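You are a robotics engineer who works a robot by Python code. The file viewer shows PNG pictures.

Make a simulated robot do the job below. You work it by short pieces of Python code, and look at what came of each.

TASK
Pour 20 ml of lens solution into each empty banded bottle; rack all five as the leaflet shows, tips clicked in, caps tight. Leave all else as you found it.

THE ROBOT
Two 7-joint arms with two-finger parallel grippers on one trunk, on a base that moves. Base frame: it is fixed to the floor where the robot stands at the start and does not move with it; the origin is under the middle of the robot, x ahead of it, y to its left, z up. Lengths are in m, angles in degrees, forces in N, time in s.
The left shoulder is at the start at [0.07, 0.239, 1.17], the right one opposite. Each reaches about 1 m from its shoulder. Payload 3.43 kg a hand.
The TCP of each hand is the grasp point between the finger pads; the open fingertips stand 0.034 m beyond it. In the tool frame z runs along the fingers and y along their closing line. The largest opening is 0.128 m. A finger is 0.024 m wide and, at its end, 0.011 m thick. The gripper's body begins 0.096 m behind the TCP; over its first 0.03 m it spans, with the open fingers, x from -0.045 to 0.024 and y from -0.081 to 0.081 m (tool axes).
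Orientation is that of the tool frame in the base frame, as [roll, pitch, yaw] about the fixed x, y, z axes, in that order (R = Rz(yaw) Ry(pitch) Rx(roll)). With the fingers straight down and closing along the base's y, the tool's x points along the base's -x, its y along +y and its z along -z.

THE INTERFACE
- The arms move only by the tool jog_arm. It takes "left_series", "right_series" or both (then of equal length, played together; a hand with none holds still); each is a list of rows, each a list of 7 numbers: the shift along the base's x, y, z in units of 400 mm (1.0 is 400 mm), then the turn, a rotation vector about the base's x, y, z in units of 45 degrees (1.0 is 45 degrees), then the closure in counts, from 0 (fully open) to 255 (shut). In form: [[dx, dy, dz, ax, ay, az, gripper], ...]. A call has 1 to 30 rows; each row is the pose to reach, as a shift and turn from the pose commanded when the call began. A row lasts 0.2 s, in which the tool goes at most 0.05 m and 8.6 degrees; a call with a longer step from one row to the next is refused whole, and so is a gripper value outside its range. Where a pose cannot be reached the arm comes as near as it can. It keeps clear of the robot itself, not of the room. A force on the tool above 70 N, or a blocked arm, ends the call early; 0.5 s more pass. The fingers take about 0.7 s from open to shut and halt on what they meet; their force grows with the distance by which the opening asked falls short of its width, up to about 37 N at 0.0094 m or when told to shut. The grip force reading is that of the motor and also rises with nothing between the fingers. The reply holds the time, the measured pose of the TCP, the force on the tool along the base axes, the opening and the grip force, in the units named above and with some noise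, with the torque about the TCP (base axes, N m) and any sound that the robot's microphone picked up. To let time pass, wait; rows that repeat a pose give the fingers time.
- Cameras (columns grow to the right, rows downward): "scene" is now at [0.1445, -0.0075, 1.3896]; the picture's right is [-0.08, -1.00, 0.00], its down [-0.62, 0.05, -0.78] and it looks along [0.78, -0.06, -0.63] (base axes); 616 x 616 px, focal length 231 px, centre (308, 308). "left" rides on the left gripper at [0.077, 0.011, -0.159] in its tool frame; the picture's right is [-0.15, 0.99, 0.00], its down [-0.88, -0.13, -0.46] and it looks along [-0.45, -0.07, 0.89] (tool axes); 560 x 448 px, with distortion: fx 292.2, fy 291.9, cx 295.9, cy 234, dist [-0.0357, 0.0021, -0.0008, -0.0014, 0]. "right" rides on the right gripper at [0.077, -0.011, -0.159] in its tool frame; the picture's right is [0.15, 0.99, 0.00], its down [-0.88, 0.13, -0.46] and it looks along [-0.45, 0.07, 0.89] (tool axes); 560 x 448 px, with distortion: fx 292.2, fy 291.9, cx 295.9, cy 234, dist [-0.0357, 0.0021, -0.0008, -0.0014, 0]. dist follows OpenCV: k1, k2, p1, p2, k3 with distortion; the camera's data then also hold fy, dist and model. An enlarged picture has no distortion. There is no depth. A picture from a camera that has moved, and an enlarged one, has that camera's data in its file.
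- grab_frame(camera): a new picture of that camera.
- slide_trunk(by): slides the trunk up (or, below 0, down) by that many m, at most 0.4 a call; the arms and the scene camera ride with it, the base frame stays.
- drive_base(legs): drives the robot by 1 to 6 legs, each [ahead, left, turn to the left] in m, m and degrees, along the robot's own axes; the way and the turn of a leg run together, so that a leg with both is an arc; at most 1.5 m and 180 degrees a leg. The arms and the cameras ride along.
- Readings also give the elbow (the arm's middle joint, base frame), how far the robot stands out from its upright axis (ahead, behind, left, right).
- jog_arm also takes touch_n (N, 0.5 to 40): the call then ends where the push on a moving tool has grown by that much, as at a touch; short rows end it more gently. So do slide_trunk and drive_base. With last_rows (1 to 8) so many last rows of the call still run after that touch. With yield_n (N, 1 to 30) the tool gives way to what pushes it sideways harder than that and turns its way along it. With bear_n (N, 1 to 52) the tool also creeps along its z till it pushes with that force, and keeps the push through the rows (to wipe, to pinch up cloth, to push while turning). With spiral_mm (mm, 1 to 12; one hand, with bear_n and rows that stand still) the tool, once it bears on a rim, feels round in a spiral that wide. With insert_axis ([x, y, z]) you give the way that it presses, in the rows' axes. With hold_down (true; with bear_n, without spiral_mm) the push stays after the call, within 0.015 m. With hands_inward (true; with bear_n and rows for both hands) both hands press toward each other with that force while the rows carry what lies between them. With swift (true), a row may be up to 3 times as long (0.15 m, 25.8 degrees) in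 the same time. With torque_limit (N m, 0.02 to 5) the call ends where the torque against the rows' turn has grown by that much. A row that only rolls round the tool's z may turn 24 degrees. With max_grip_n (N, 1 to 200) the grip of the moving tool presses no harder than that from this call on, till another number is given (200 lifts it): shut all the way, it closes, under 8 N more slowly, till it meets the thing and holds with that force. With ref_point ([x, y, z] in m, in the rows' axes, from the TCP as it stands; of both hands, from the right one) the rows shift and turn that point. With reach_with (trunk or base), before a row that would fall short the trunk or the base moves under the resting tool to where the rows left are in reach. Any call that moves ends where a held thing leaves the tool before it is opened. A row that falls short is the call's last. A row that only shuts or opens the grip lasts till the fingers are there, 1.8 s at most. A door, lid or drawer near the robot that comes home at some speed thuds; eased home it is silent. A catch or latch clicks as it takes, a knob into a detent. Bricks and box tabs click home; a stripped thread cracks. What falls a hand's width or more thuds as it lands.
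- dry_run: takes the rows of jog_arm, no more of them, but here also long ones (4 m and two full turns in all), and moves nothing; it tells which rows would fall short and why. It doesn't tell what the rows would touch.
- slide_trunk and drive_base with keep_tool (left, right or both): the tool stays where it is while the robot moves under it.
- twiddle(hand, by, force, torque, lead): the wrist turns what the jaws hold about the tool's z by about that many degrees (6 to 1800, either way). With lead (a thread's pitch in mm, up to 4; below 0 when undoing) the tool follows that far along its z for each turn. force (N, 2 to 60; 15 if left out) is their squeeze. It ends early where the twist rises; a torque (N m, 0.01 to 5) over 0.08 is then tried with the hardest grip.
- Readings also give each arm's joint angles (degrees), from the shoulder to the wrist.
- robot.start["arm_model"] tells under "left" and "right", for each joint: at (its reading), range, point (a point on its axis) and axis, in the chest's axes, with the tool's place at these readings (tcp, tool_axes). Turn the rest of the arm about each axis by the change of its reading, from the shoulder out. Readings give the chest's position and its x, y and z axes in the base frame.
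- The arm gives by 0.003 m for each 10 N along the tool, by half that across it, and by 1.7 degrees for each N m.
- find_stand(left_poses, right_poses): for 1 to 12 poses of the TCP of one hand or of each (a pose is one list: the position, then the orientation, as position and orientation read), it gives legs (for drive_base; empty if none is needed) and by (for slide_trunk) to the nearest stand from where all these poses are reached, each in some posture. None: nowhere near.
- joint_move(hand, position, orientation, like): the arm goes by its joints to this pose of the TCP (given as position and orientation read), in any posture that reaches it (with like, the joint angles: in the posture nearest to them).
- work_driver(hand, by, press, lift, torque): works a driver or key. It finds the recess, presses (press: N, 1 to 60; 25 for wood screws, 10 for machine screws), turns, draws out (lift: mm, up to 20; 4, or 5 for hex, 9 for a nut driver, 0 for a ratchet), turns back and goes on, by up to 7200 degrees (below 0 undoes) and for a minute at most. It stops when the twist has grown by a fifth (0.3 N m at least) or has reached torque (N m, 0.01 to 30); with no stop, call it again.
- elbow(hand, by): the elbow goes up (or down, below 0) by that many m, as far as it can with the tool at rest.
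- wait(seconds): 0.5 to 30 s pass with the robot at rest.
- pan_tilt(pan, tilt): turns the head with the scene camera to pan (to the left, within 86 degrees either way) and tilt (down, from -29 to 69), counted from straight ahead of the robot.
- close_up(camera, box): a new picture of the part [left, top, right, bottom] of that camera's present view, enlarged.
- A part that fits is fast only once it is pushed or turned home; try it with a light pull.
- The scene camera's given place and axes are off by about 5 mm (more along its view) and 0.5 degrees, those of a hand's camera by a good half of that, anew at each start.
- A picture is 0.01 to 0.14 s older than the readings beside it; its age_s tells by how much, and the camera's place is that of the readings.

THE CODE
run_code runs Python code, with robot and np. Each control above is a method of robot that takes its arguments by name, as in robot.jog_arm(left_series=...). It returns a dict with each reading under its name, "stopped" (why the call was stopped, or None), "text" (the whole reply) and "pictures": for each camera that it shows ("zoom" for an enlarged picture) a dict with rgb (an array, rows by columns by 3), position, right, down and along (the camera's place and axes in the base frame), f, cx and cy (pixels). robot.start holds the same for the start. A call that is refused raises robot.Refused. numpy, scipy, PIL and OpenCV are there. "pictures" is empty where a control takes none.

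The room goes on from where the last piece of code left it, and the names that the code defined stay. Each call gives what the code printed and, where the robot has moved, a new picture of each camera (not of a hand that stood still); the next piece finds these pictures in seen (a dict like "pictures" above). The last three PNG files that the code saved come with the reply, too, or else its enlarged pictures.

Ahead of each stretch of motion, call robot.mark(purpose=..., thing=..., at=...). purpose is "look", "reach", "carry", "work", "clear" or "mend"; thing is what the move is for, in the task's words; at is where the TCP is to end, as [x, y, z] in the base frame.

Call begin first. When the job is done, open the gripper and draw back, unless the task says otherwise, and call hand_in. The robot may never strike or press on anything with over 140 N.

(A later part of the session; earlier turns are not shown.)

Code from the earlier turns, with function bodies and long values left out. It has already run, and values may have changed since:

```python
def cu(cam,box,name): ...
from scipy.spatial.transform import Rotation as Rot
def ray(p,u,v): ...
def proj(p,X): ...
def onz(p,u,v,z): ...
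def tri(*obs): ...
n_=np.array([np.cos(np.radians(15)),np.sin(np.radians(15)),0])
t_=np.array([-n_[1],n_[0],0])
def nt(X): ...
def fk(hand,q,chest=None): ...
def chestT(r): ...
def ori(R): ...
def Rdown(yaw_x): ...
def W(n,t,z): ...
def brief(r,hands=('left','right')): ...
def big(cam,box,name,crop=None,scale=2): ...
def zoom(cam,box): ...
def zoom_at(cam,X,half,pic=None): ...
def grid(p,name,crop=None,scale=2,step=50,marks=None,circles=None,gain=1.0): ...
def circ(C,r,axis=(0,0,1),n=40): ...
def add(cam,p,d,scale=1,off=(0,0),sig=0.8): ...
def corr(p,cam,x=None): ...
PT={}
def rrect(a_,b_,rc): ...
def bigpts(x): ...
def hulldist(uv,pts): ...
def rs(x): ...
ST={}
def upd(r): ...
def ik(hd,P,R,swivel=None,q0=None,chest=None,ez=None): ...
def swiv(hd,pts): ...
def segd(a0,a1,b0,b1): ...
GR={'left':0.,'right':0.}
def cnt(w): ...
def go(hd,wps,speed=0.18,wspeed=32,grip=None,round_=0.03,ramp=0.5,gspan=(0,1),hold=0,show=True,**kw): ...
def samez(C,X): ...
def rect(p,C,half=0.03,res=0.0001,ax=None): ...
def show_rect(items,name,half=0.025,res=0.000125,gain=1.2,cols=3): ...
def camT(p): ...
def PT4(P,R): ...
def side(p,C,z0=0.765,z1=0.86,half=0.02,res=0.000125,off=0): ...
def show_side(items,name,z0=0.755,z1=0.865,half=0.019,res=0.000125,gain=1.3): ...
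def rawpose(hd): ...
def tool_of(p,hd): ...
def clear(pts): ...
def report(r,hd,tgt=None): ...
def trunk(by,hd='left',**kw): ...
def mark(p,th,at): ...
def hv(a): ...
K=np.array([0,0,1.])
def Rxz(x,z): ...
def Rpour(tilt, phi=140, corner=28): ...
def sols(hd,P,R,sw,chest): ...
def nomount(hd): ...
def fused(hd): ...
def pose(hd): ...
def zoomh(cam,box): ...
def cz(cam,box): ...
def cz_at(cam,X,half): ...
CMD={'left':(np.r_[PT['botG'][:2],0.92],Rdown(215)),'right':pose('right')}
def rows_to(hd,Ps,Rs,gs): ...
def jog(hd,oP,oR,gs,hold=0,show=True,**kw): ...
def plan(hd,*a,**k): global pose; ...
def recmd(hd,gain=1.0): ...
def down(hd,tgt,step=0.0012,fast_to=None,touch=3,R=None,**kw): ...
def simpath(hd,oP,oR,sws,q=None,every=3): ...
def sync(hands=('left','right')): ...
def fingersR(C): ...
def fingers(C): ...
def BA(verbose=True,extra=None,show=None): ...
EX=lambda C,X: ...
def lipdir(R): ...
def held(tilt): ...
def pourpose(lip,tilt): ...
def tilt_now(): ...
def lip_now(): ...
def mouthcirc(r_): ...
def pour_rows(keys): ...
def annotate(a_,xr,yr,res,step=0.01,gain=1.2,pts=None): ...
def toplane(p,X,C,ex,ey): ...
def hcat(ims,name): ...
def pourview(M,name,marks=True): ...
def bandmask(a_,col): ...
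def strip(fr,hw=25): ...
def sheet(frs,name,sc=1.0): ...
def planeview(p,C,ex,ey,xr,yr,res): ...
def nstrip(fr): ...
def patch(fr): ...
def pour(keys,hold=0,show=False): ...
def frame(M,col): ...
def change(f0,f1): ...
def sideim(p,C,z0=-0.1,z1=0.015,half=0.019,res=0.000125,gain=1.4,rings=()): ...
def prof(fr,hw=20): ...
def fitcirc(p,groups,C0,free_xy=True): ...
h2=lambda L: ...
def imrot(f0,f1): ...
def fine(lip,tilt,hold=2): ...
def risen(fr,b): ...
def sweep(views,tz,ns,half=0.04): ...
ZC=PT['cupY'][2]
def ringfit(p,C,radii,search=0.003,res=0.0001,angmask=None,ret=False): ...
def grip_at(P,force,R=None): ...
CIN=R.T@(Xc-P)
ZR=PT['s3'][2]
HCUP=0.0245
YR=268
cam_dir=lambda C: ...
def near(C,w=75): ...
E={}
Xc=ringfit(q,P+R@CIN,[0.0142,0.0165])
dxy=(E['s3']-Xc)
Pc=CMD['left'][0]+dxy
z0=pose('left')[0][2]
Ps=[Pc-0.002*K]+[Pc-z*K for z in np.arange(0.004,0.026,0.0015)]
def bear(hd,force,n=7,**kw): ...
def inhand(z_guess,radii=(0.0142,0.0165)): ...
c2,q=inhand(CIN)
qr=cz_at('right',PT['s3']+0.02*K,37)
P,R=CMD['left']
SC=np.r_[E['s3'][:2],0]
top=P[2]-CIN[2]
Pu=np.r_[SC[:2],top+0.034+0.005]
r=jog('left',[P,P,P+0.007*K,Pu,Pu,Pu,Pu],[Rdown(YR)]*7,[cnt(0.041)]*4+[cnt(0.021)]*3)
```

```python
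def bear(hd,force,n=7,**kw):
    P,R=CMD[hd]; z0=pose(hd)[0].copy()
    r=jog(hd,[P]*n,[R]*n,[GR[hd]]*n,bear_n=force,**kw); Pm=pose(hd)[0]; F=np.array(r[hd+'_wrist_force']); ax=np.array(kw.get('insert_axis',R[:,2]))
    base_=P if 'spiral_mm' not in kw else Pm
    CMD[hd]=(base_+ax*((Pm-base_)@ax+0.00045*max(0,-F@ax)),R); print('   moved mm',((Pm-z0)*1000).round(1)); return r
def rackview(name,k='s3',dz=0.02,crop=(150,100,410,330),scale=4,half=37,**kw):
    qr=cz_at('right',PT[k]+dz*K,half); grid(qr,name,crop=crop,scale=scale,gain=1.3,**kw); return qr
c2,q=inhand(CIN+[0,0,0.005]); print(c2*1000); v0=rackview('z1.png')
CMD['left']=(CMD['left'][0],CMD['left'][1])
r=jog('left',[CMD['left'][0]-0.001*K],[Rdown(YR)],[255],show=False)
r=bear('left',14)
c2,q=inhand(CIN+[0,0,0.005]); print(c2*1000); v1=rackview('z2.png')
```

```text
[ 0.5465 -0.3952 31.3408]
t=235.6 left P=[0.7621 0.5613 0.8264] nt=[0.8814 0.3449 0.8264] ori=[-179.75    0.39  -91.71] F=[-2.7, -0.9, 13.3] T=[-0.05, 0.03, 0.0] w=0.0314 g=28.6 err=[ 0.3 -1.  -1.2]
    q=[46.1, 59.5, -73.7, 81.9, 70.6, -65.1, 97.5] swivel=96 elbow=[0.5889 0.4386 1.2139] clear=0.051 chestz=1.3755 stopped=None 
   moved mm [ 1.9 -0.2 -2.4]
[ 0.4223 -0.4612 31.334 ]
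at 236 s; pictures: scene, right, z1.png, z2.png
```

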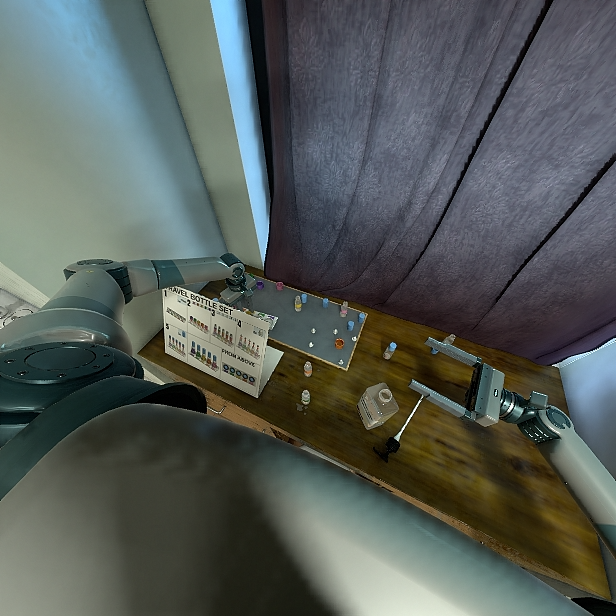

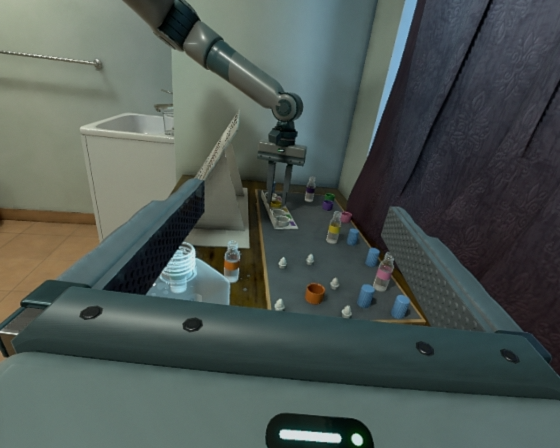

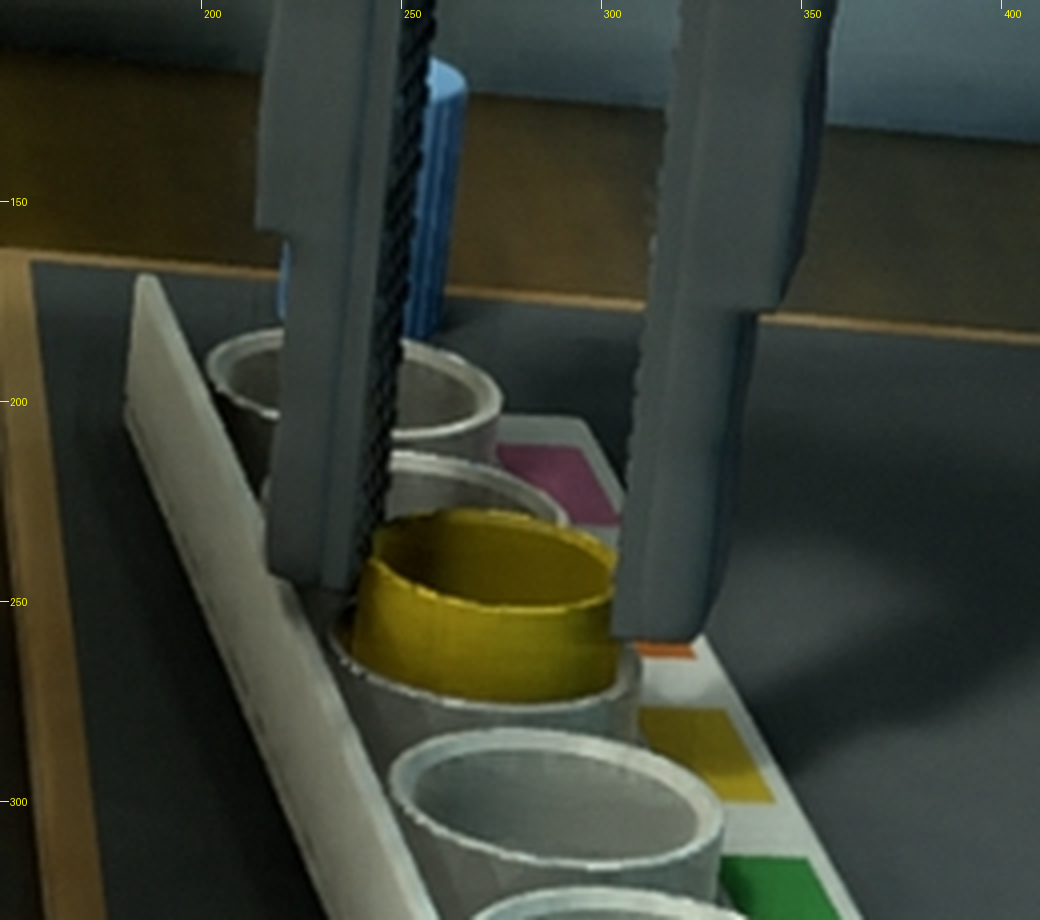

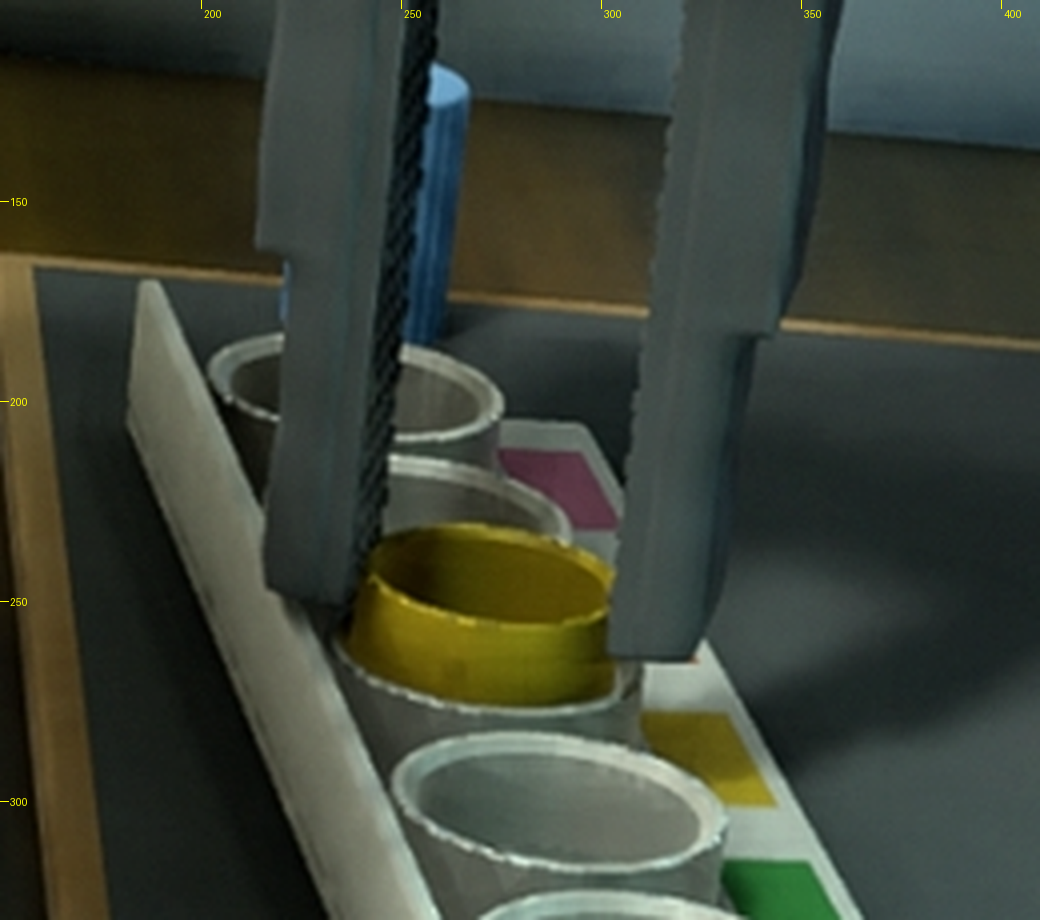

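```python
r=bear('left',26,max_grip_n=37)
print([l for l in r['text'].split('\n') if not l.startswith(('left_','right_'))])
c2,q=inhand(CIN+[0,0,0.005]); print(c2*1000); v2=rackview('z1.png')
```

```text
t=237.2 left P=[0.7614 0.5621 0.8273] nt=[0.881  0.3459 0.8273] ori=[179.86   0.32 -91.55] F=[-3.5, 0.7, 25.1] T=[0.01, 0.11, -0.05] w=0.0311 g=37.5 err=[-0.4 -0.1  6.8]
    q=[46.2, 59.1, -73.6, 81.0, 70.9, -65.5, 97.0] swivel=96 elbow=[0.5874 0.436  1.2142] clear=0.052 chestz=1.3765 stopped=None 
   moved mm [-0.6  0.8  0.8]
['t: 237.2', "left joints allow a turn about the tool's z of: [270.0, -80.0]", 'trunk travel left (down, up): [-0.856, 0.084]', 'robot x, y, heading: [0.3561, -0.0556, 14.3]', 'stands out: [0.614, 0.299, 0.664, 0.638]', 'chest position: [0.3578, -0.0617, 1.3765]', 'chest axes: [[0.9692, 0.2464, -0.0004], [-0.2464, 0.9692, 0.0013], [0.0007, -0.0012, 1.0]]', 'head pan, tilt: [24.9, 52.0]']
[ 0.4229 -0.4602 31.333 ]
at 237 s; pictures: scene, right, z1.png
```

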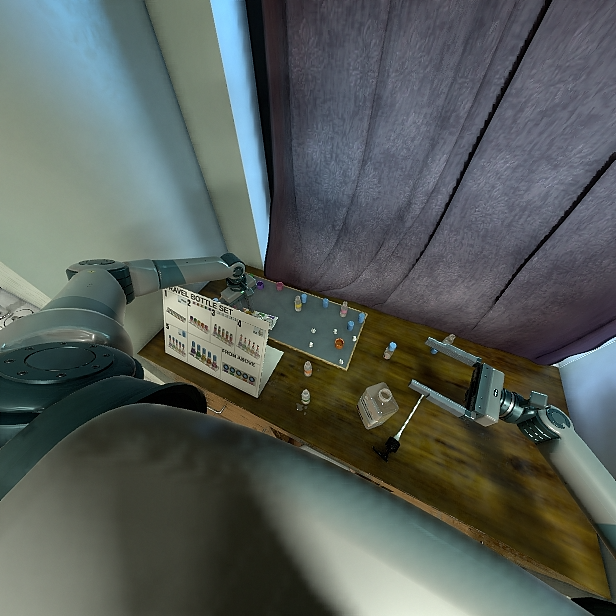

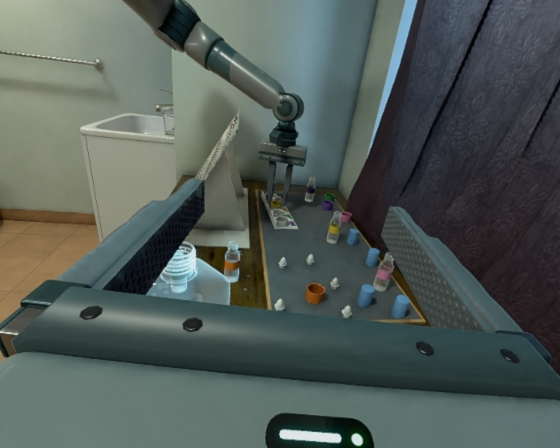

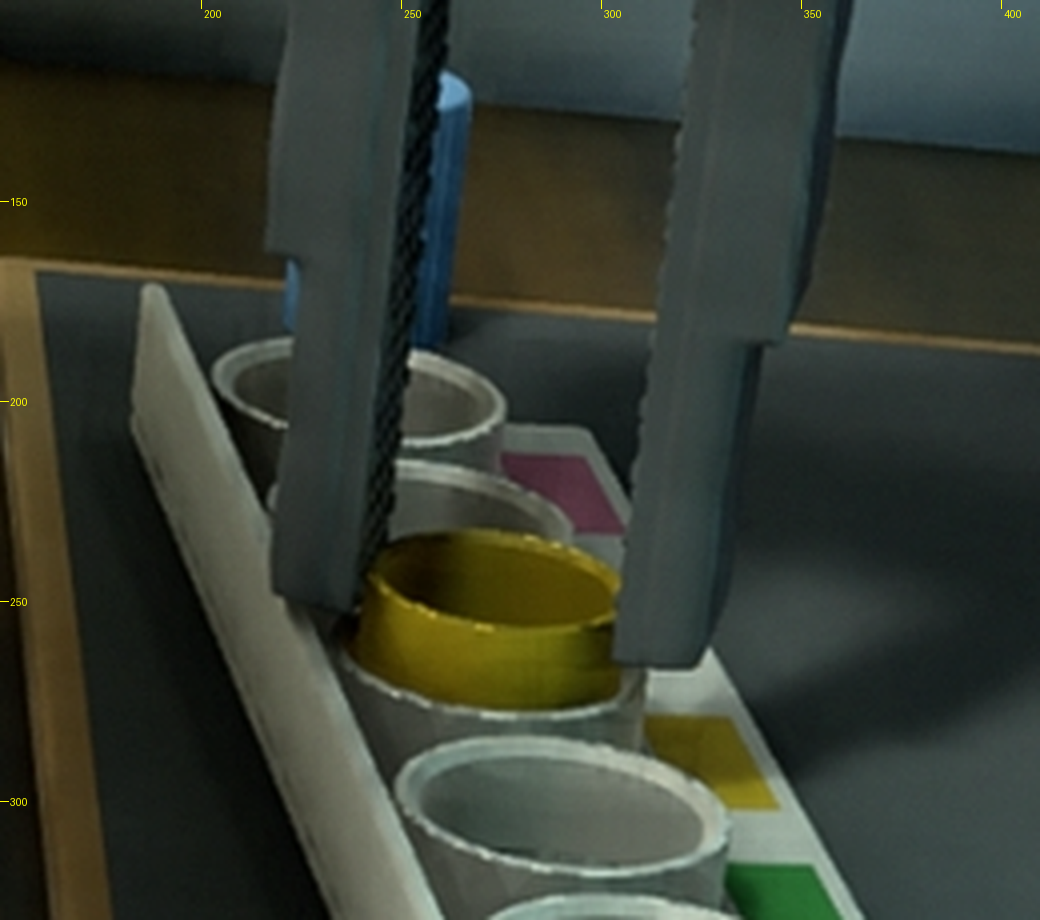

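```python
P,R=CMD['left']; print(P,pose('left')[0])
zt=0.8268
r=jog('left',[np.r_[P[:2],z] for z in(zt-0.004,zt,zt+0.002,zt+0.004,zt+0.004,zt+0.004)],[R]*6,[255]*6)
print(r.get('left_mean force')); v3=rackview('z1.png',crop=(120,100,440,400),scale=3.3)
```

```text
[0.7618 0.5622 0.816 ] [0.7614 0.5621 0.8273]
t=238.5 left P=[0.7601 0.5626 0.8294] nt=[0.8798 0.3467 0.8294] ori=[179.74  -0.   -91.69] F=[0.9, 0.1, -0.2] T=[0.0, 0.02, 0.02] w=0.0311 g=36.4 err=[-1.7  0.4 -1.4]
    q=[46.1, 59.9, -73.3, 82.4, 71.0, -65.8, 97.4] swivel=96 elbow=[0.5876 0.4426 1.2153] clear=0.054 chestz=1.3759 stopped=None 
[0.3, 0.3, -0.27]
at 239 s; pictures: scene, right, z1.png
```

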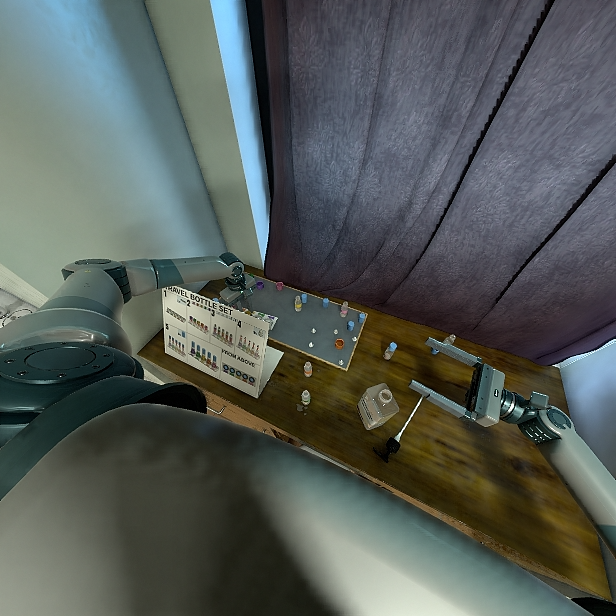

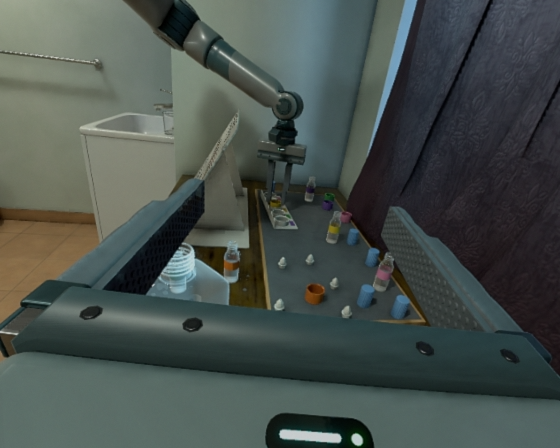

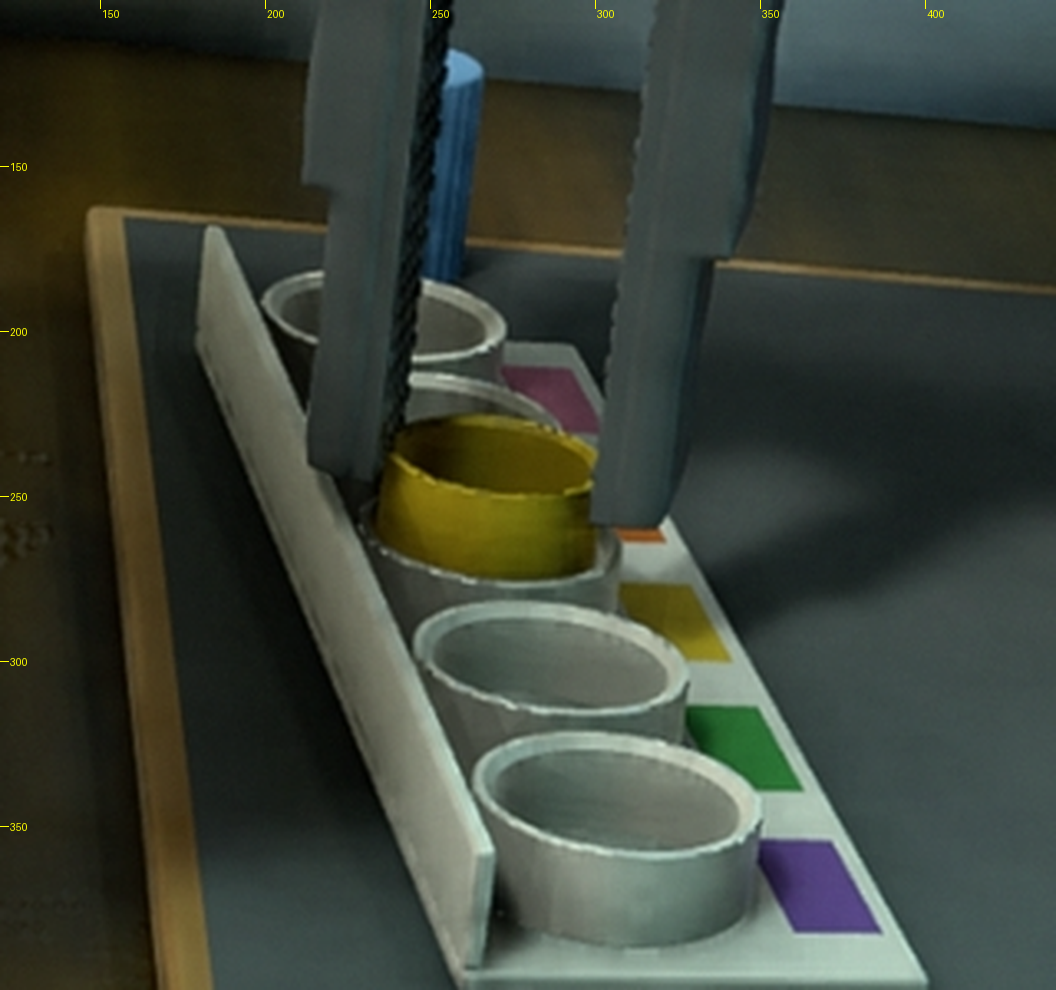

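```python
recmd('left'); P,R=CMD['left']
r=jog('left',[P-0.0015*K,P-0.0035*K,P-0.0035*K,P-0.0035*K,P-0.0035*K],[R]*5,[255,255,255,cnt(0.044),cnt(0.044)],show=False)
tg=np.r_[PT['cupO'][:2],ZC+0.034-0.0058]
mark('reach','orange cup',tg)
P=CMD['left'][0]
r=go('left',[(P+0.045*K,None),(W(0.905,0.15,0.89),None),(np.r_[tg[:2],0.875],Rdown(215)),(np.r_[tg[:2],0.845],None)],speed=0.18,grip=cnt(0.048),hold=2,round_=0.02); recmd('left',0.7)
q=cz_at('left',PT['cupO'],60); X=ringfit(q,PT['cupO'],[0.0142,0.0165]); print((nt(X)-nt(PT['cupO']))*1000); show_rect([(q,X,[0.0142,0.0165])],'z1.png',half=0.025,res=0.000125)
v=rackview('z2.png',crop=(120,100,440,420),scale=3)
qr=cz('right',[330,0,560,184]); qr2=cz('right',[330,130,560,314]); qs=cz('scene',[260,210,370,320])
```

```text
t=244.2 left P=[0.8901 0.1813 0.8437] nt=[ 0.9067 -0.0553  0.8437] ori=[-179.52    0.06 -145.04] F=[0.5, -0.3, -0.3] T=[-0.01, -0.01, 0.01] w=0.0484 g=0.1 err=[-0.2  0.9 -1.3]
    q=[55.6, 24.9, -83.6, 88.6, 58.9, -80.4, 85.2] swivel=77 elbow=[0.7384 0.2341 1.1517] clear=0.063 chestz=1.3749 stopped=None 
[ 1.1 -0.1  0. ]
at 244 s; pictures: scene, right, left, z1.png, z2.png
```

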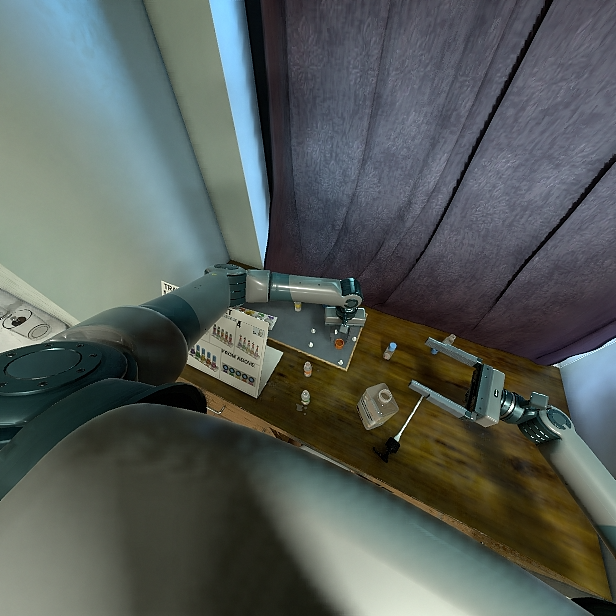

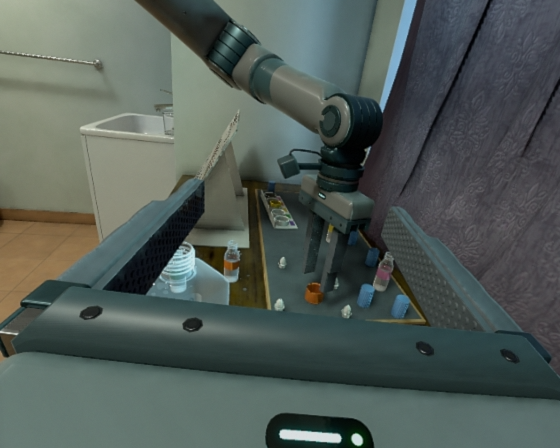

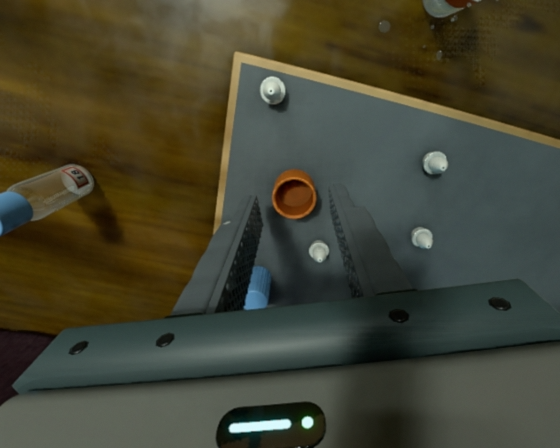

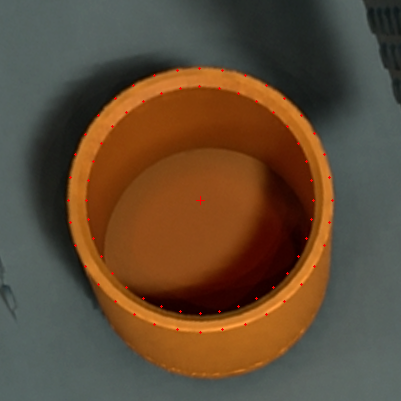

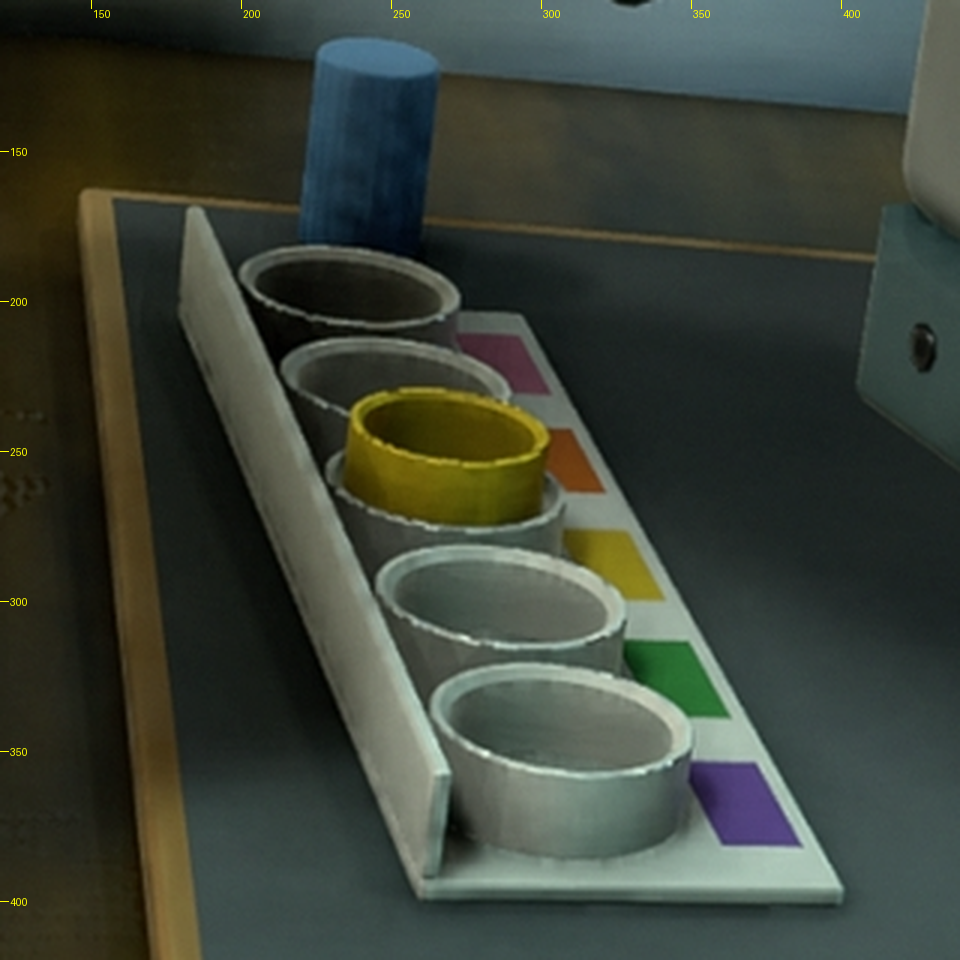

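```python
for k in('s1','s2','s3','s4','s5'): PT[k]=PT[k]+0.0012*n_-0.0003*t_
def descend_grip(tg,force,R=None,speed=0.07):
    R=CMD['left'][1] if R is None else R
    oP,oR,gs=plan('left',[(tg,R)],speed=speed,ramp=0.3)
    return jog('left',list(oP)+[tg]*3,list(oR)+[R]*3,list(gs)+[GR['left'],255,255],max_grip_n=force)
def measure_cup():
    P,R=pose('left'); q=cz('left',[200,120,390,272]); C=P+R[:,2]*((ZC-P[2])/R[2,2]); X=ringfit(q,C,[0.0142,0.0165],search=0.005); c=R.T@(X-P); print('cup top in tool',c*1000); return c
def align_socket(k,CIN,name='z1.png'):
    q=cz('left',[170,60,420,260]); P,R=pose('left')
    a0=np.arctan2(-(q['position']-PT[k])@n_,-(q['position']-PT[k])@t_)
    Ek=ringfit(q,PT[k],[0.0176,0.0202],angmask=lambda th:np.cos(th-a0)>np.cos(np.radians(70))); Xc=ringfit(q,P+R@CIN,[0.0142,0.0165])
    d_=Ek-Xc; print(k,'socket vs map',(nt(Ek)-nt(PT[k]))*1000,'cup in tool',R.T@(Xc-P)*1000,'socket-cup',nt(d_)*1000)
    show_rect([(q,Ek,[0.0176,0.0202]),(q,Xc,[0.0142,0.0165]),(q,Xc-HCUP*K,[0.0160])],name,half=0.025,res=0.000125,gain=1.4); return d_
tg=np.r_[X[:2]-0.0003*n_[:2],ZC+0.034-0.0058]
r=descend_grip(tg,25); recmd('left',0.5); CIN=measure_cup()
hover=np.r_[PT['s4'][:2],ZR+0.007+HCUP+CIN[2]]
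mark('carry','orange cup, to the orange socket',hover-0.0215*K)
P=CMD['left'][0]
r=go('left',[(P+0.045*K,None),(W(0.905,0.15,0.875),None),(hover+0.022*K,Rdown(YR)),(hover,None)],speed=0.18,hold=2,round_=0.02); recmd('left',0.7)
d_=align_socket('s4',CIN)
```

```text
t=246.6 left P=[0.8912 0.1796 0.821 ] nt=[ 0.9073 -0.0571  0.821 ] ori=[-179.89    0.34 -144.99] F=[-0.1, 0.5, 0.5] T=[0.0, 0.02, -0.04] w=0.0313 g=21.9 err=[ 0.1 -0.8  0.2]
    q=[54.0, 23.6, -84.1, 85.6, 57.2, -78.6, 84.3] swivel=76 elbow=[0.7344 0.225  1.1403] clear=0.047 chestz=1.3749 stopped=None 
cup top in tool [-0.5638 -0.2053 28.3587]
t=251.3 left P=[0.747  0.6043 0.847 ] nt=[0.878  0.3903 0.847 ] ori=[-179.95    0.04  -91.98] F=[-0.7, 0.5, 0.7] T=[-0.02, 0.02, -0.02] w=0.0313 g=21.4 err=[ 0.8 -0.6  0.5]
    q=[46.2, 62.9, -71.7, 79.9, 74.1, -65.8, 91.0] swivel=97 elbow=[0.5742 0.4544 1.2291] clear=0.065 chestz=1.3757 stopped=None 
s4 socket vs map [-0.3 -0.3  0. ] cup in tool [-0.5265 -0.4258 28.3588] socket-cup [ -1.5   0.1 -32.1]
at 251 s; pictures: scene, right, left, z1.png
```

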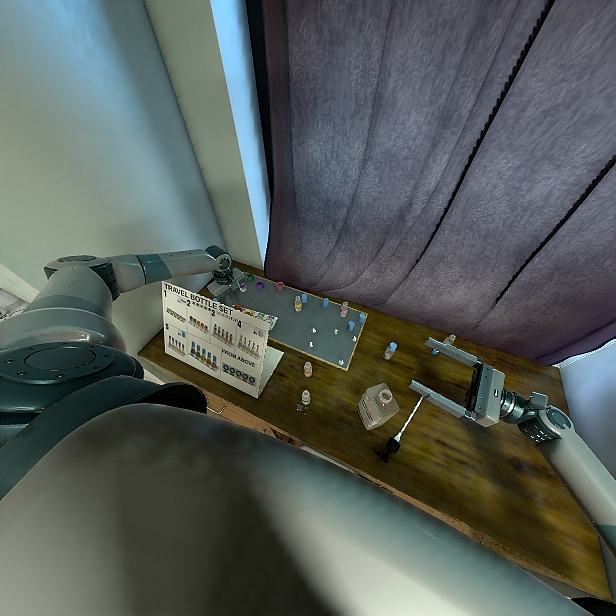

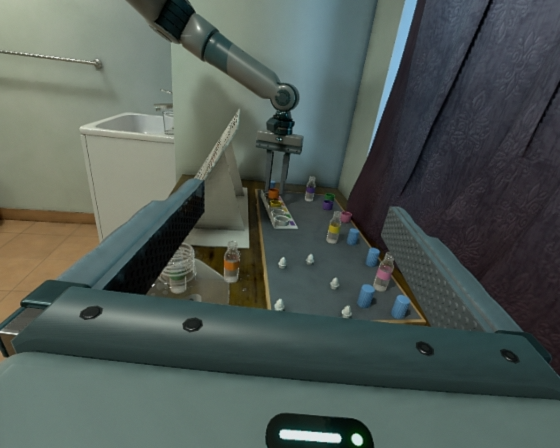

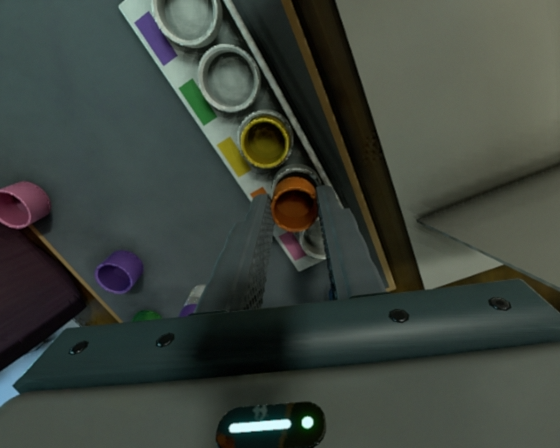

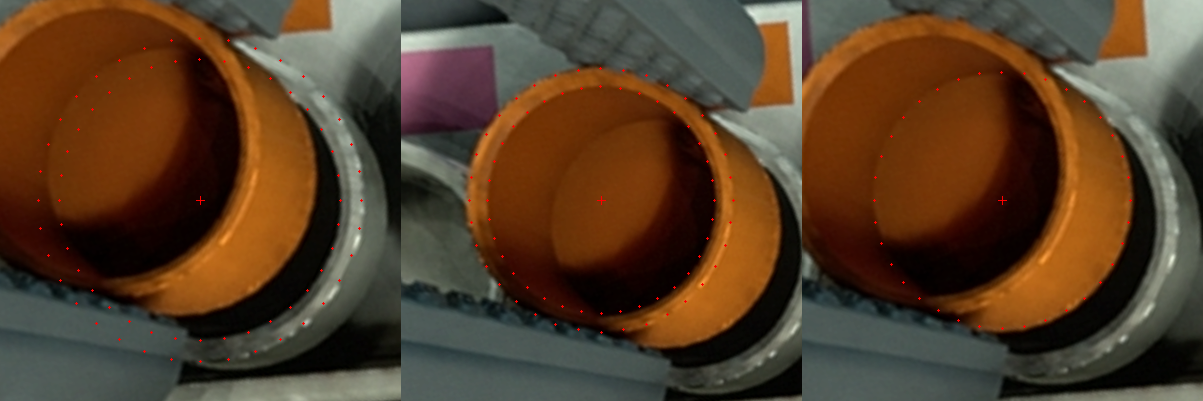

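```python
ZSEAT=0.7968
def insert(dxy,depth,over=0.004,guard=13,R=None,first=0.002,step=0.003):
    P,R0_=CMD['left']; R=R0_ if R is None else R; Pc=P+np.r_[dxy[:2],0]; z0=pose('left')[0][2]
    zs=np.r_[first,np.linspace(first,depth+over,int(np.ceil((depth+over-first)/step))+1)[1:]]; zs=np.r_[zs,zs[-1],zs[-1]]
    r=jog('left',[Pc-z*K for z in zs],[R]*len(zs),[GR['left']]*len(zs),touch_n=guard); print('   went down',round((z0-pose('left')[0][2])*1000,1),'of',round(depth*1000,1)); return r
P,R=pose('left'); dep=(P+R@CIN)[2]-ZSEAT
mark('work','seat the orange cup in its socket',P-dep*K)
r=insert(d_,dep,R=Rdown(YR))
v=rackview('z2.png',crop=(120,100,440,420),scale=3)
for nm,p,yaw in(('cupK',PT['cupK'],None),('cupP',PT['cupP'],None),('cupG',PT['cupG'],None)):
  for cz_ in(1.376,1.32,1.29):
    ch=chestT(ST); ch[2,3]=cz_; sh=fk('left',ST['left_joint angles'],ch)[1][1]; dv=p-sh; dv[2]=0; hd_=np.degrees(np.arctan2(dv[1],dv[0])); out=[]
    for tilt in(0,10,15,20,25,30):
        R=Rot.from_rotvec(-np.cross(K,hv(hd_))*np.radians(tilt)).as_matrix()@Rdown(hd_+180); Pt=p-R[:,2]*0.029; out.append(round(np.linalg.norm(Pt-R[:,2]*0.236-sh),3))
    print(nm,cz_,round(hd_),out)
```

```text
t=253.6 left P=[0.7458 0.6035 0.8236] nt=[0.8766 0.3899 0.8236] ori=[-179.99   -0.07  -92.05] F=[-0.1, -0.3, 7.0] T=[-0.1, 0.1, 0.01] w=0.0313 g=21.9 err=[ 0.4 -0.7  2.6]
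    q=[44.7, 61.2, -71.7, 76.9, 73.9, -64.0, 89.7] swivel=98 elbow=[0.5779 0.4476 1.2175] clear=0.048 chestz=1.3755 stopped=None 
   went down 23.4 of 21.8
cupK 1.376 32 [np.float64(0.788), np.float64(0.748), np.float64(0.73), np.float64(0.714), np.float64(0.699), np.float64(0.687)]
cupK 1.32 32 [np.float64(0.767), np.float64(0.726), np.float64(0.707), np.float64(0.689), np.float64(0.673), np.float64(0.66)]
cupK 1.29 32 [np.float64(0.757), np.float64(0.715), np.float64(0.696), np.float64(0.677), np.float64(0.661), np.float64(0.647)]
cupP 1.376 40 [np.float64(0.79), np.float64(0.75), np.float64(0.732), np.float64(0.715), np.float64(0.701), np.float64(0.688)]
cupP 1.32 40 [np.float64(0.769), np.float64(0.727), np.float64(0.708), np.float64(0.691), np.float64(0.675), np.float64(0.661)]
cupP 1.29 40 [np.float64(0.759), np.float64(0.717), np.float64(0.697), np.float64(0.679), np.float64(0.663), np.float64(0.648)]
cupG 1.376 44 [np.float64(0.84), np.float64(0.799), np.float64(0.781), np.float64(0.764), np.float64(0.749), np.float64(0.736)]
cupG 1.32 44 [np.float64(0.82), np.float64(0.778), np.float64(0.759), np.float64(0.741), np.float64(0.725), np.float64(0.71)]
cupG 1.29 44 [np.float64(0.811), np.float64(0.768), np.float64(0.749), np.float64(0.73), np.float64(0.713), np.float64(0.698)]
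at 254 s; pictures: scene, right, left, z2.png
```

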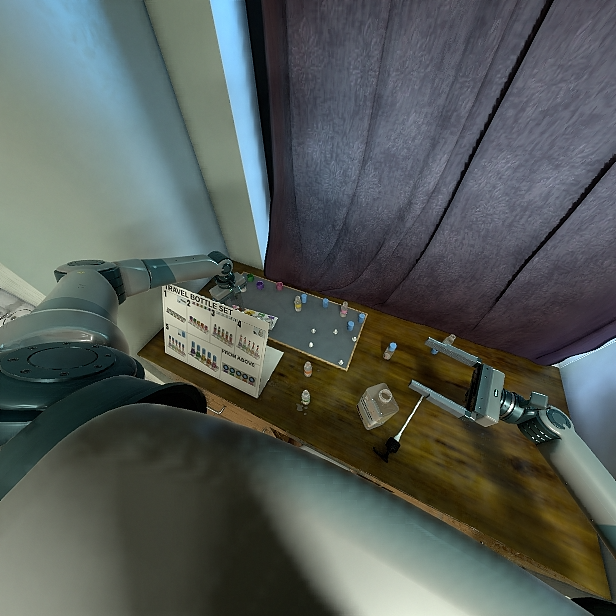

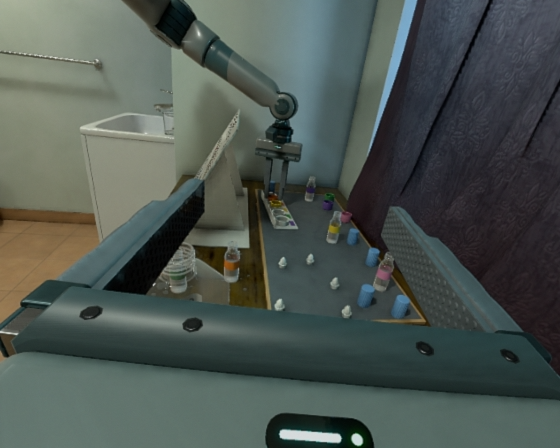

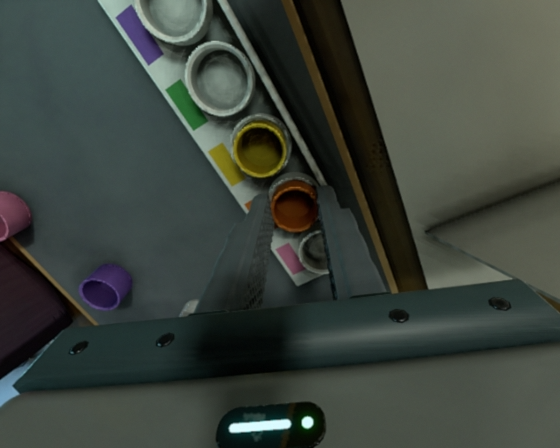

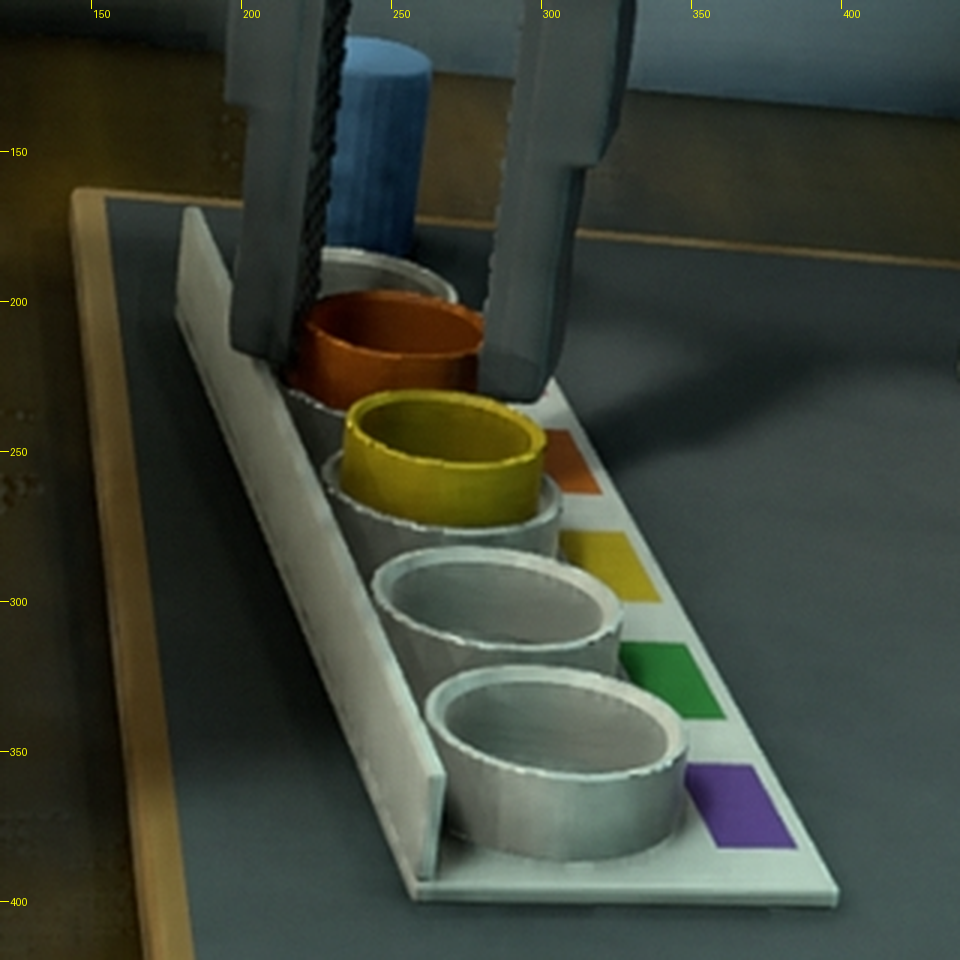

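```python
ZSEAT=0.7957
def Rlean(yaw_x,tilt):  # camera side toward heading yaw_x, wrist leaning to that side
    return Rot.from_rotvec(np.cross(K,hv(yaw_x))*np.radians(tilt)).as_matrix()@Rdown(yaw_x)
def tcp_for(top,R,depth=0.006,dx=0.0):
    # fingertip edge passes 'depth' below the top at the part's axis; part's axis dx toward the camera side
    return np.array(top)-depth*K-R@np.array([dx,0,0.034])
for nm,s_,yaw,tilts in(('cupK','s1',210,(12,15)),('cupP','s5',218,(12,15)),('cupG','s2',222,(20,25,28))):
    for tilt in tilts:
        ch=chestT(ST); ch[2,3]=1.376 if tilt!=20 else 1.316
        R=Rlean(yaw,tilt); q_,e_,pts=ik('left',tcp_for(PT[nm],R),R,95,[60,40,-80,40,80,-60,30],ch); s=f"{nm} {tilt} pick q={q_.round(0)} e={e_:.1f} clear={clear(pts)} wrist={nt(pts[5]).round(3)}"
        for yr in(275,290):
            R=Rlean(yr,tilt); q_,e_,pts=ik('left',tcp_for(np.r_[PT[s_][:2],ZSEAT+0.004],R),R,92,[45,60,-72,80,72,-65,100]); s+=f"\n      place yaw{yr} q={q_.round(0)} e={e_:.1f} clear={clear(pts)}"
        print(s)
```

```text
cupK 12 pick q=[ 61.  34. -86.  41.  78. -53.  26.] e=0.0 clear=0.099 wrist=[1.036 0.288 1.051]
      place yaw275 q=[ 51.  50. -81.  91.  54. -76. 128.] e=0.0 clear=0.048
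      place yaw290 q=[ 52.  49. -82.  89.  57. -78. 141.] e=0.0 clear=0.054
cupK 15 pick q=[ 60.  37. -86.  47.  73. -51.  31.] e=0.0 clear=0.092 wrist=[1.022 0.285 1.047]
      place yaw275 q=[ 51.  49. -83.  92.  51. -78. 130.] e=0.0 clear=0.045
      place yaw290 q=[ 53.  48. -84.  88.  55. -80. 143.] e=0.0 clear=0.053
cupP 12 pick q=[ 59.  40. -82.  40.  78. -53.  26.] e=0.0 clear=0.087 wrist=[1.006 0.37  1.051]
      place yaw275 q=[ 37.  60. -61.  80.  56. -70. 102.] e=0.0 clear=0.035
      place yaw290 q=[ 40.  59. -63.  77.  58. -72. 116.] e=0.0 clear=0.041
cupP 15 pick q=[ 57.  43. -81.  46.  73. -51.  31.] e=0.0 clear=0.081 wrist=[0.993 0.365 1.047]
      place yaw275 q=[ 37.  60. -61.  81.  52. -71. 105.] e=0.0 clear=0.032
      place yaw290 q=[ 40.  58. -64.  78.  55. -74. 118.] e=0.0 clear=0.039
cupG 20 pick q=[ 62.  45. -81.  42.  75. -50.  29.] e=0.0 clear=0.061 wrist=[1.002 0.419 1.04 ]
      place yaw275 q=[ 48.  51. -80.  92.  46. -80. 128.] e=0.0 clear=0.035
      place yaw290 q=[ 51.  49. -81.  87.  51. -83. 140.] e=0.0 clear=0.045
cupG 25 pick q=[ 55.  42. -78.  37.  70. -40.  30.] e=0.0 clear=0.067 wrist=[0.982 0.409 1.031]
      place yaw275 q=[ 48.  50. -82.  92.  42. -84. 132.] e=0.0 clear=0.028
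      place yaw290 q=[ 51.  47. -83.  86.  48. -87. 143.] e=0.0 clear=0.04
cupG 28 pick q=[ 54.  44. -77.  41.  64. -38.  37.] e=0.0 clear=0.058 wrist=[0.971 0.403 1.025]
      place yaw275 q=[ 49.  48. -83.  92.  39. -86. 134.] e=0.0 clear=0.023
      place yaw290 q=[ 52.  45. -84.  86.  46. -89. 144.] e=0.0 clear=0.038
at 254 s; pictures: none, as the robot has not moved
```

```python
def release(w,up=0.003):
    P,R=CMD['left']; Pm=pose('left')[0]; Q=np.r_[P[:2],max(P[2],Pm[2]-0.0005)]
    return jog('left',[Q,Q,Q],[R]*3,[GR['left'],cnt(w),cnt(w)],show=False)
r=release(0.044)
RK=Rlean(198,15); tg=tcp_for(PT['cupK'],RK)
mark('reach','pink cup',tg)
P=CMD['left'][0]
r=go('left',[(P+0.045*K,None),(tg+0.065*K-0.04*n_,RK),(tg-0.028*RK[:,2],None)],speed=0.15,grip=cnt(0.046),hold=2,round_=0.02); recmd('left',0.7)
q=cz_at('left',PT['cupK'],60); X=ringfit(q,PT['cupK'],[0.0142,0.0165]); print((nt(X)-nt(PT['cupK']))*1000); show_rect([(q,X,[0.0142,0.0165])],'z1.png',half=0.04,res=0.00015,gain=1.8)
v=cz_at('right',PT['cupK']+0.08*K,60); grid(v,'z2.png',scale=2,gain=1.5)
```

```text
t=258.2 left P=[0.9586 0.5692 0.8455] nt=[1.0732 0.3017 0.8455] ori=[ 179.95   14.84 -162.2 ] F=[0.1, -0.9, -0.6] T=[-0.01, -0.02, 0.03] w=0.0463 g=0.0 err=[-0.3 -0.6 -1. ]
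    q=[57.0, 41.7, -74.5, 55.8, 68.3, -56.4, 19.5] swivel=87 elbow=[0.6966 0.3462 1.1978] clear=0.093 chestz=1.3755 stopped=None 
[ 0.6 -0.2  0. ]
at 258 s; pictures: scene, right, left, z1.png, z2.png
```

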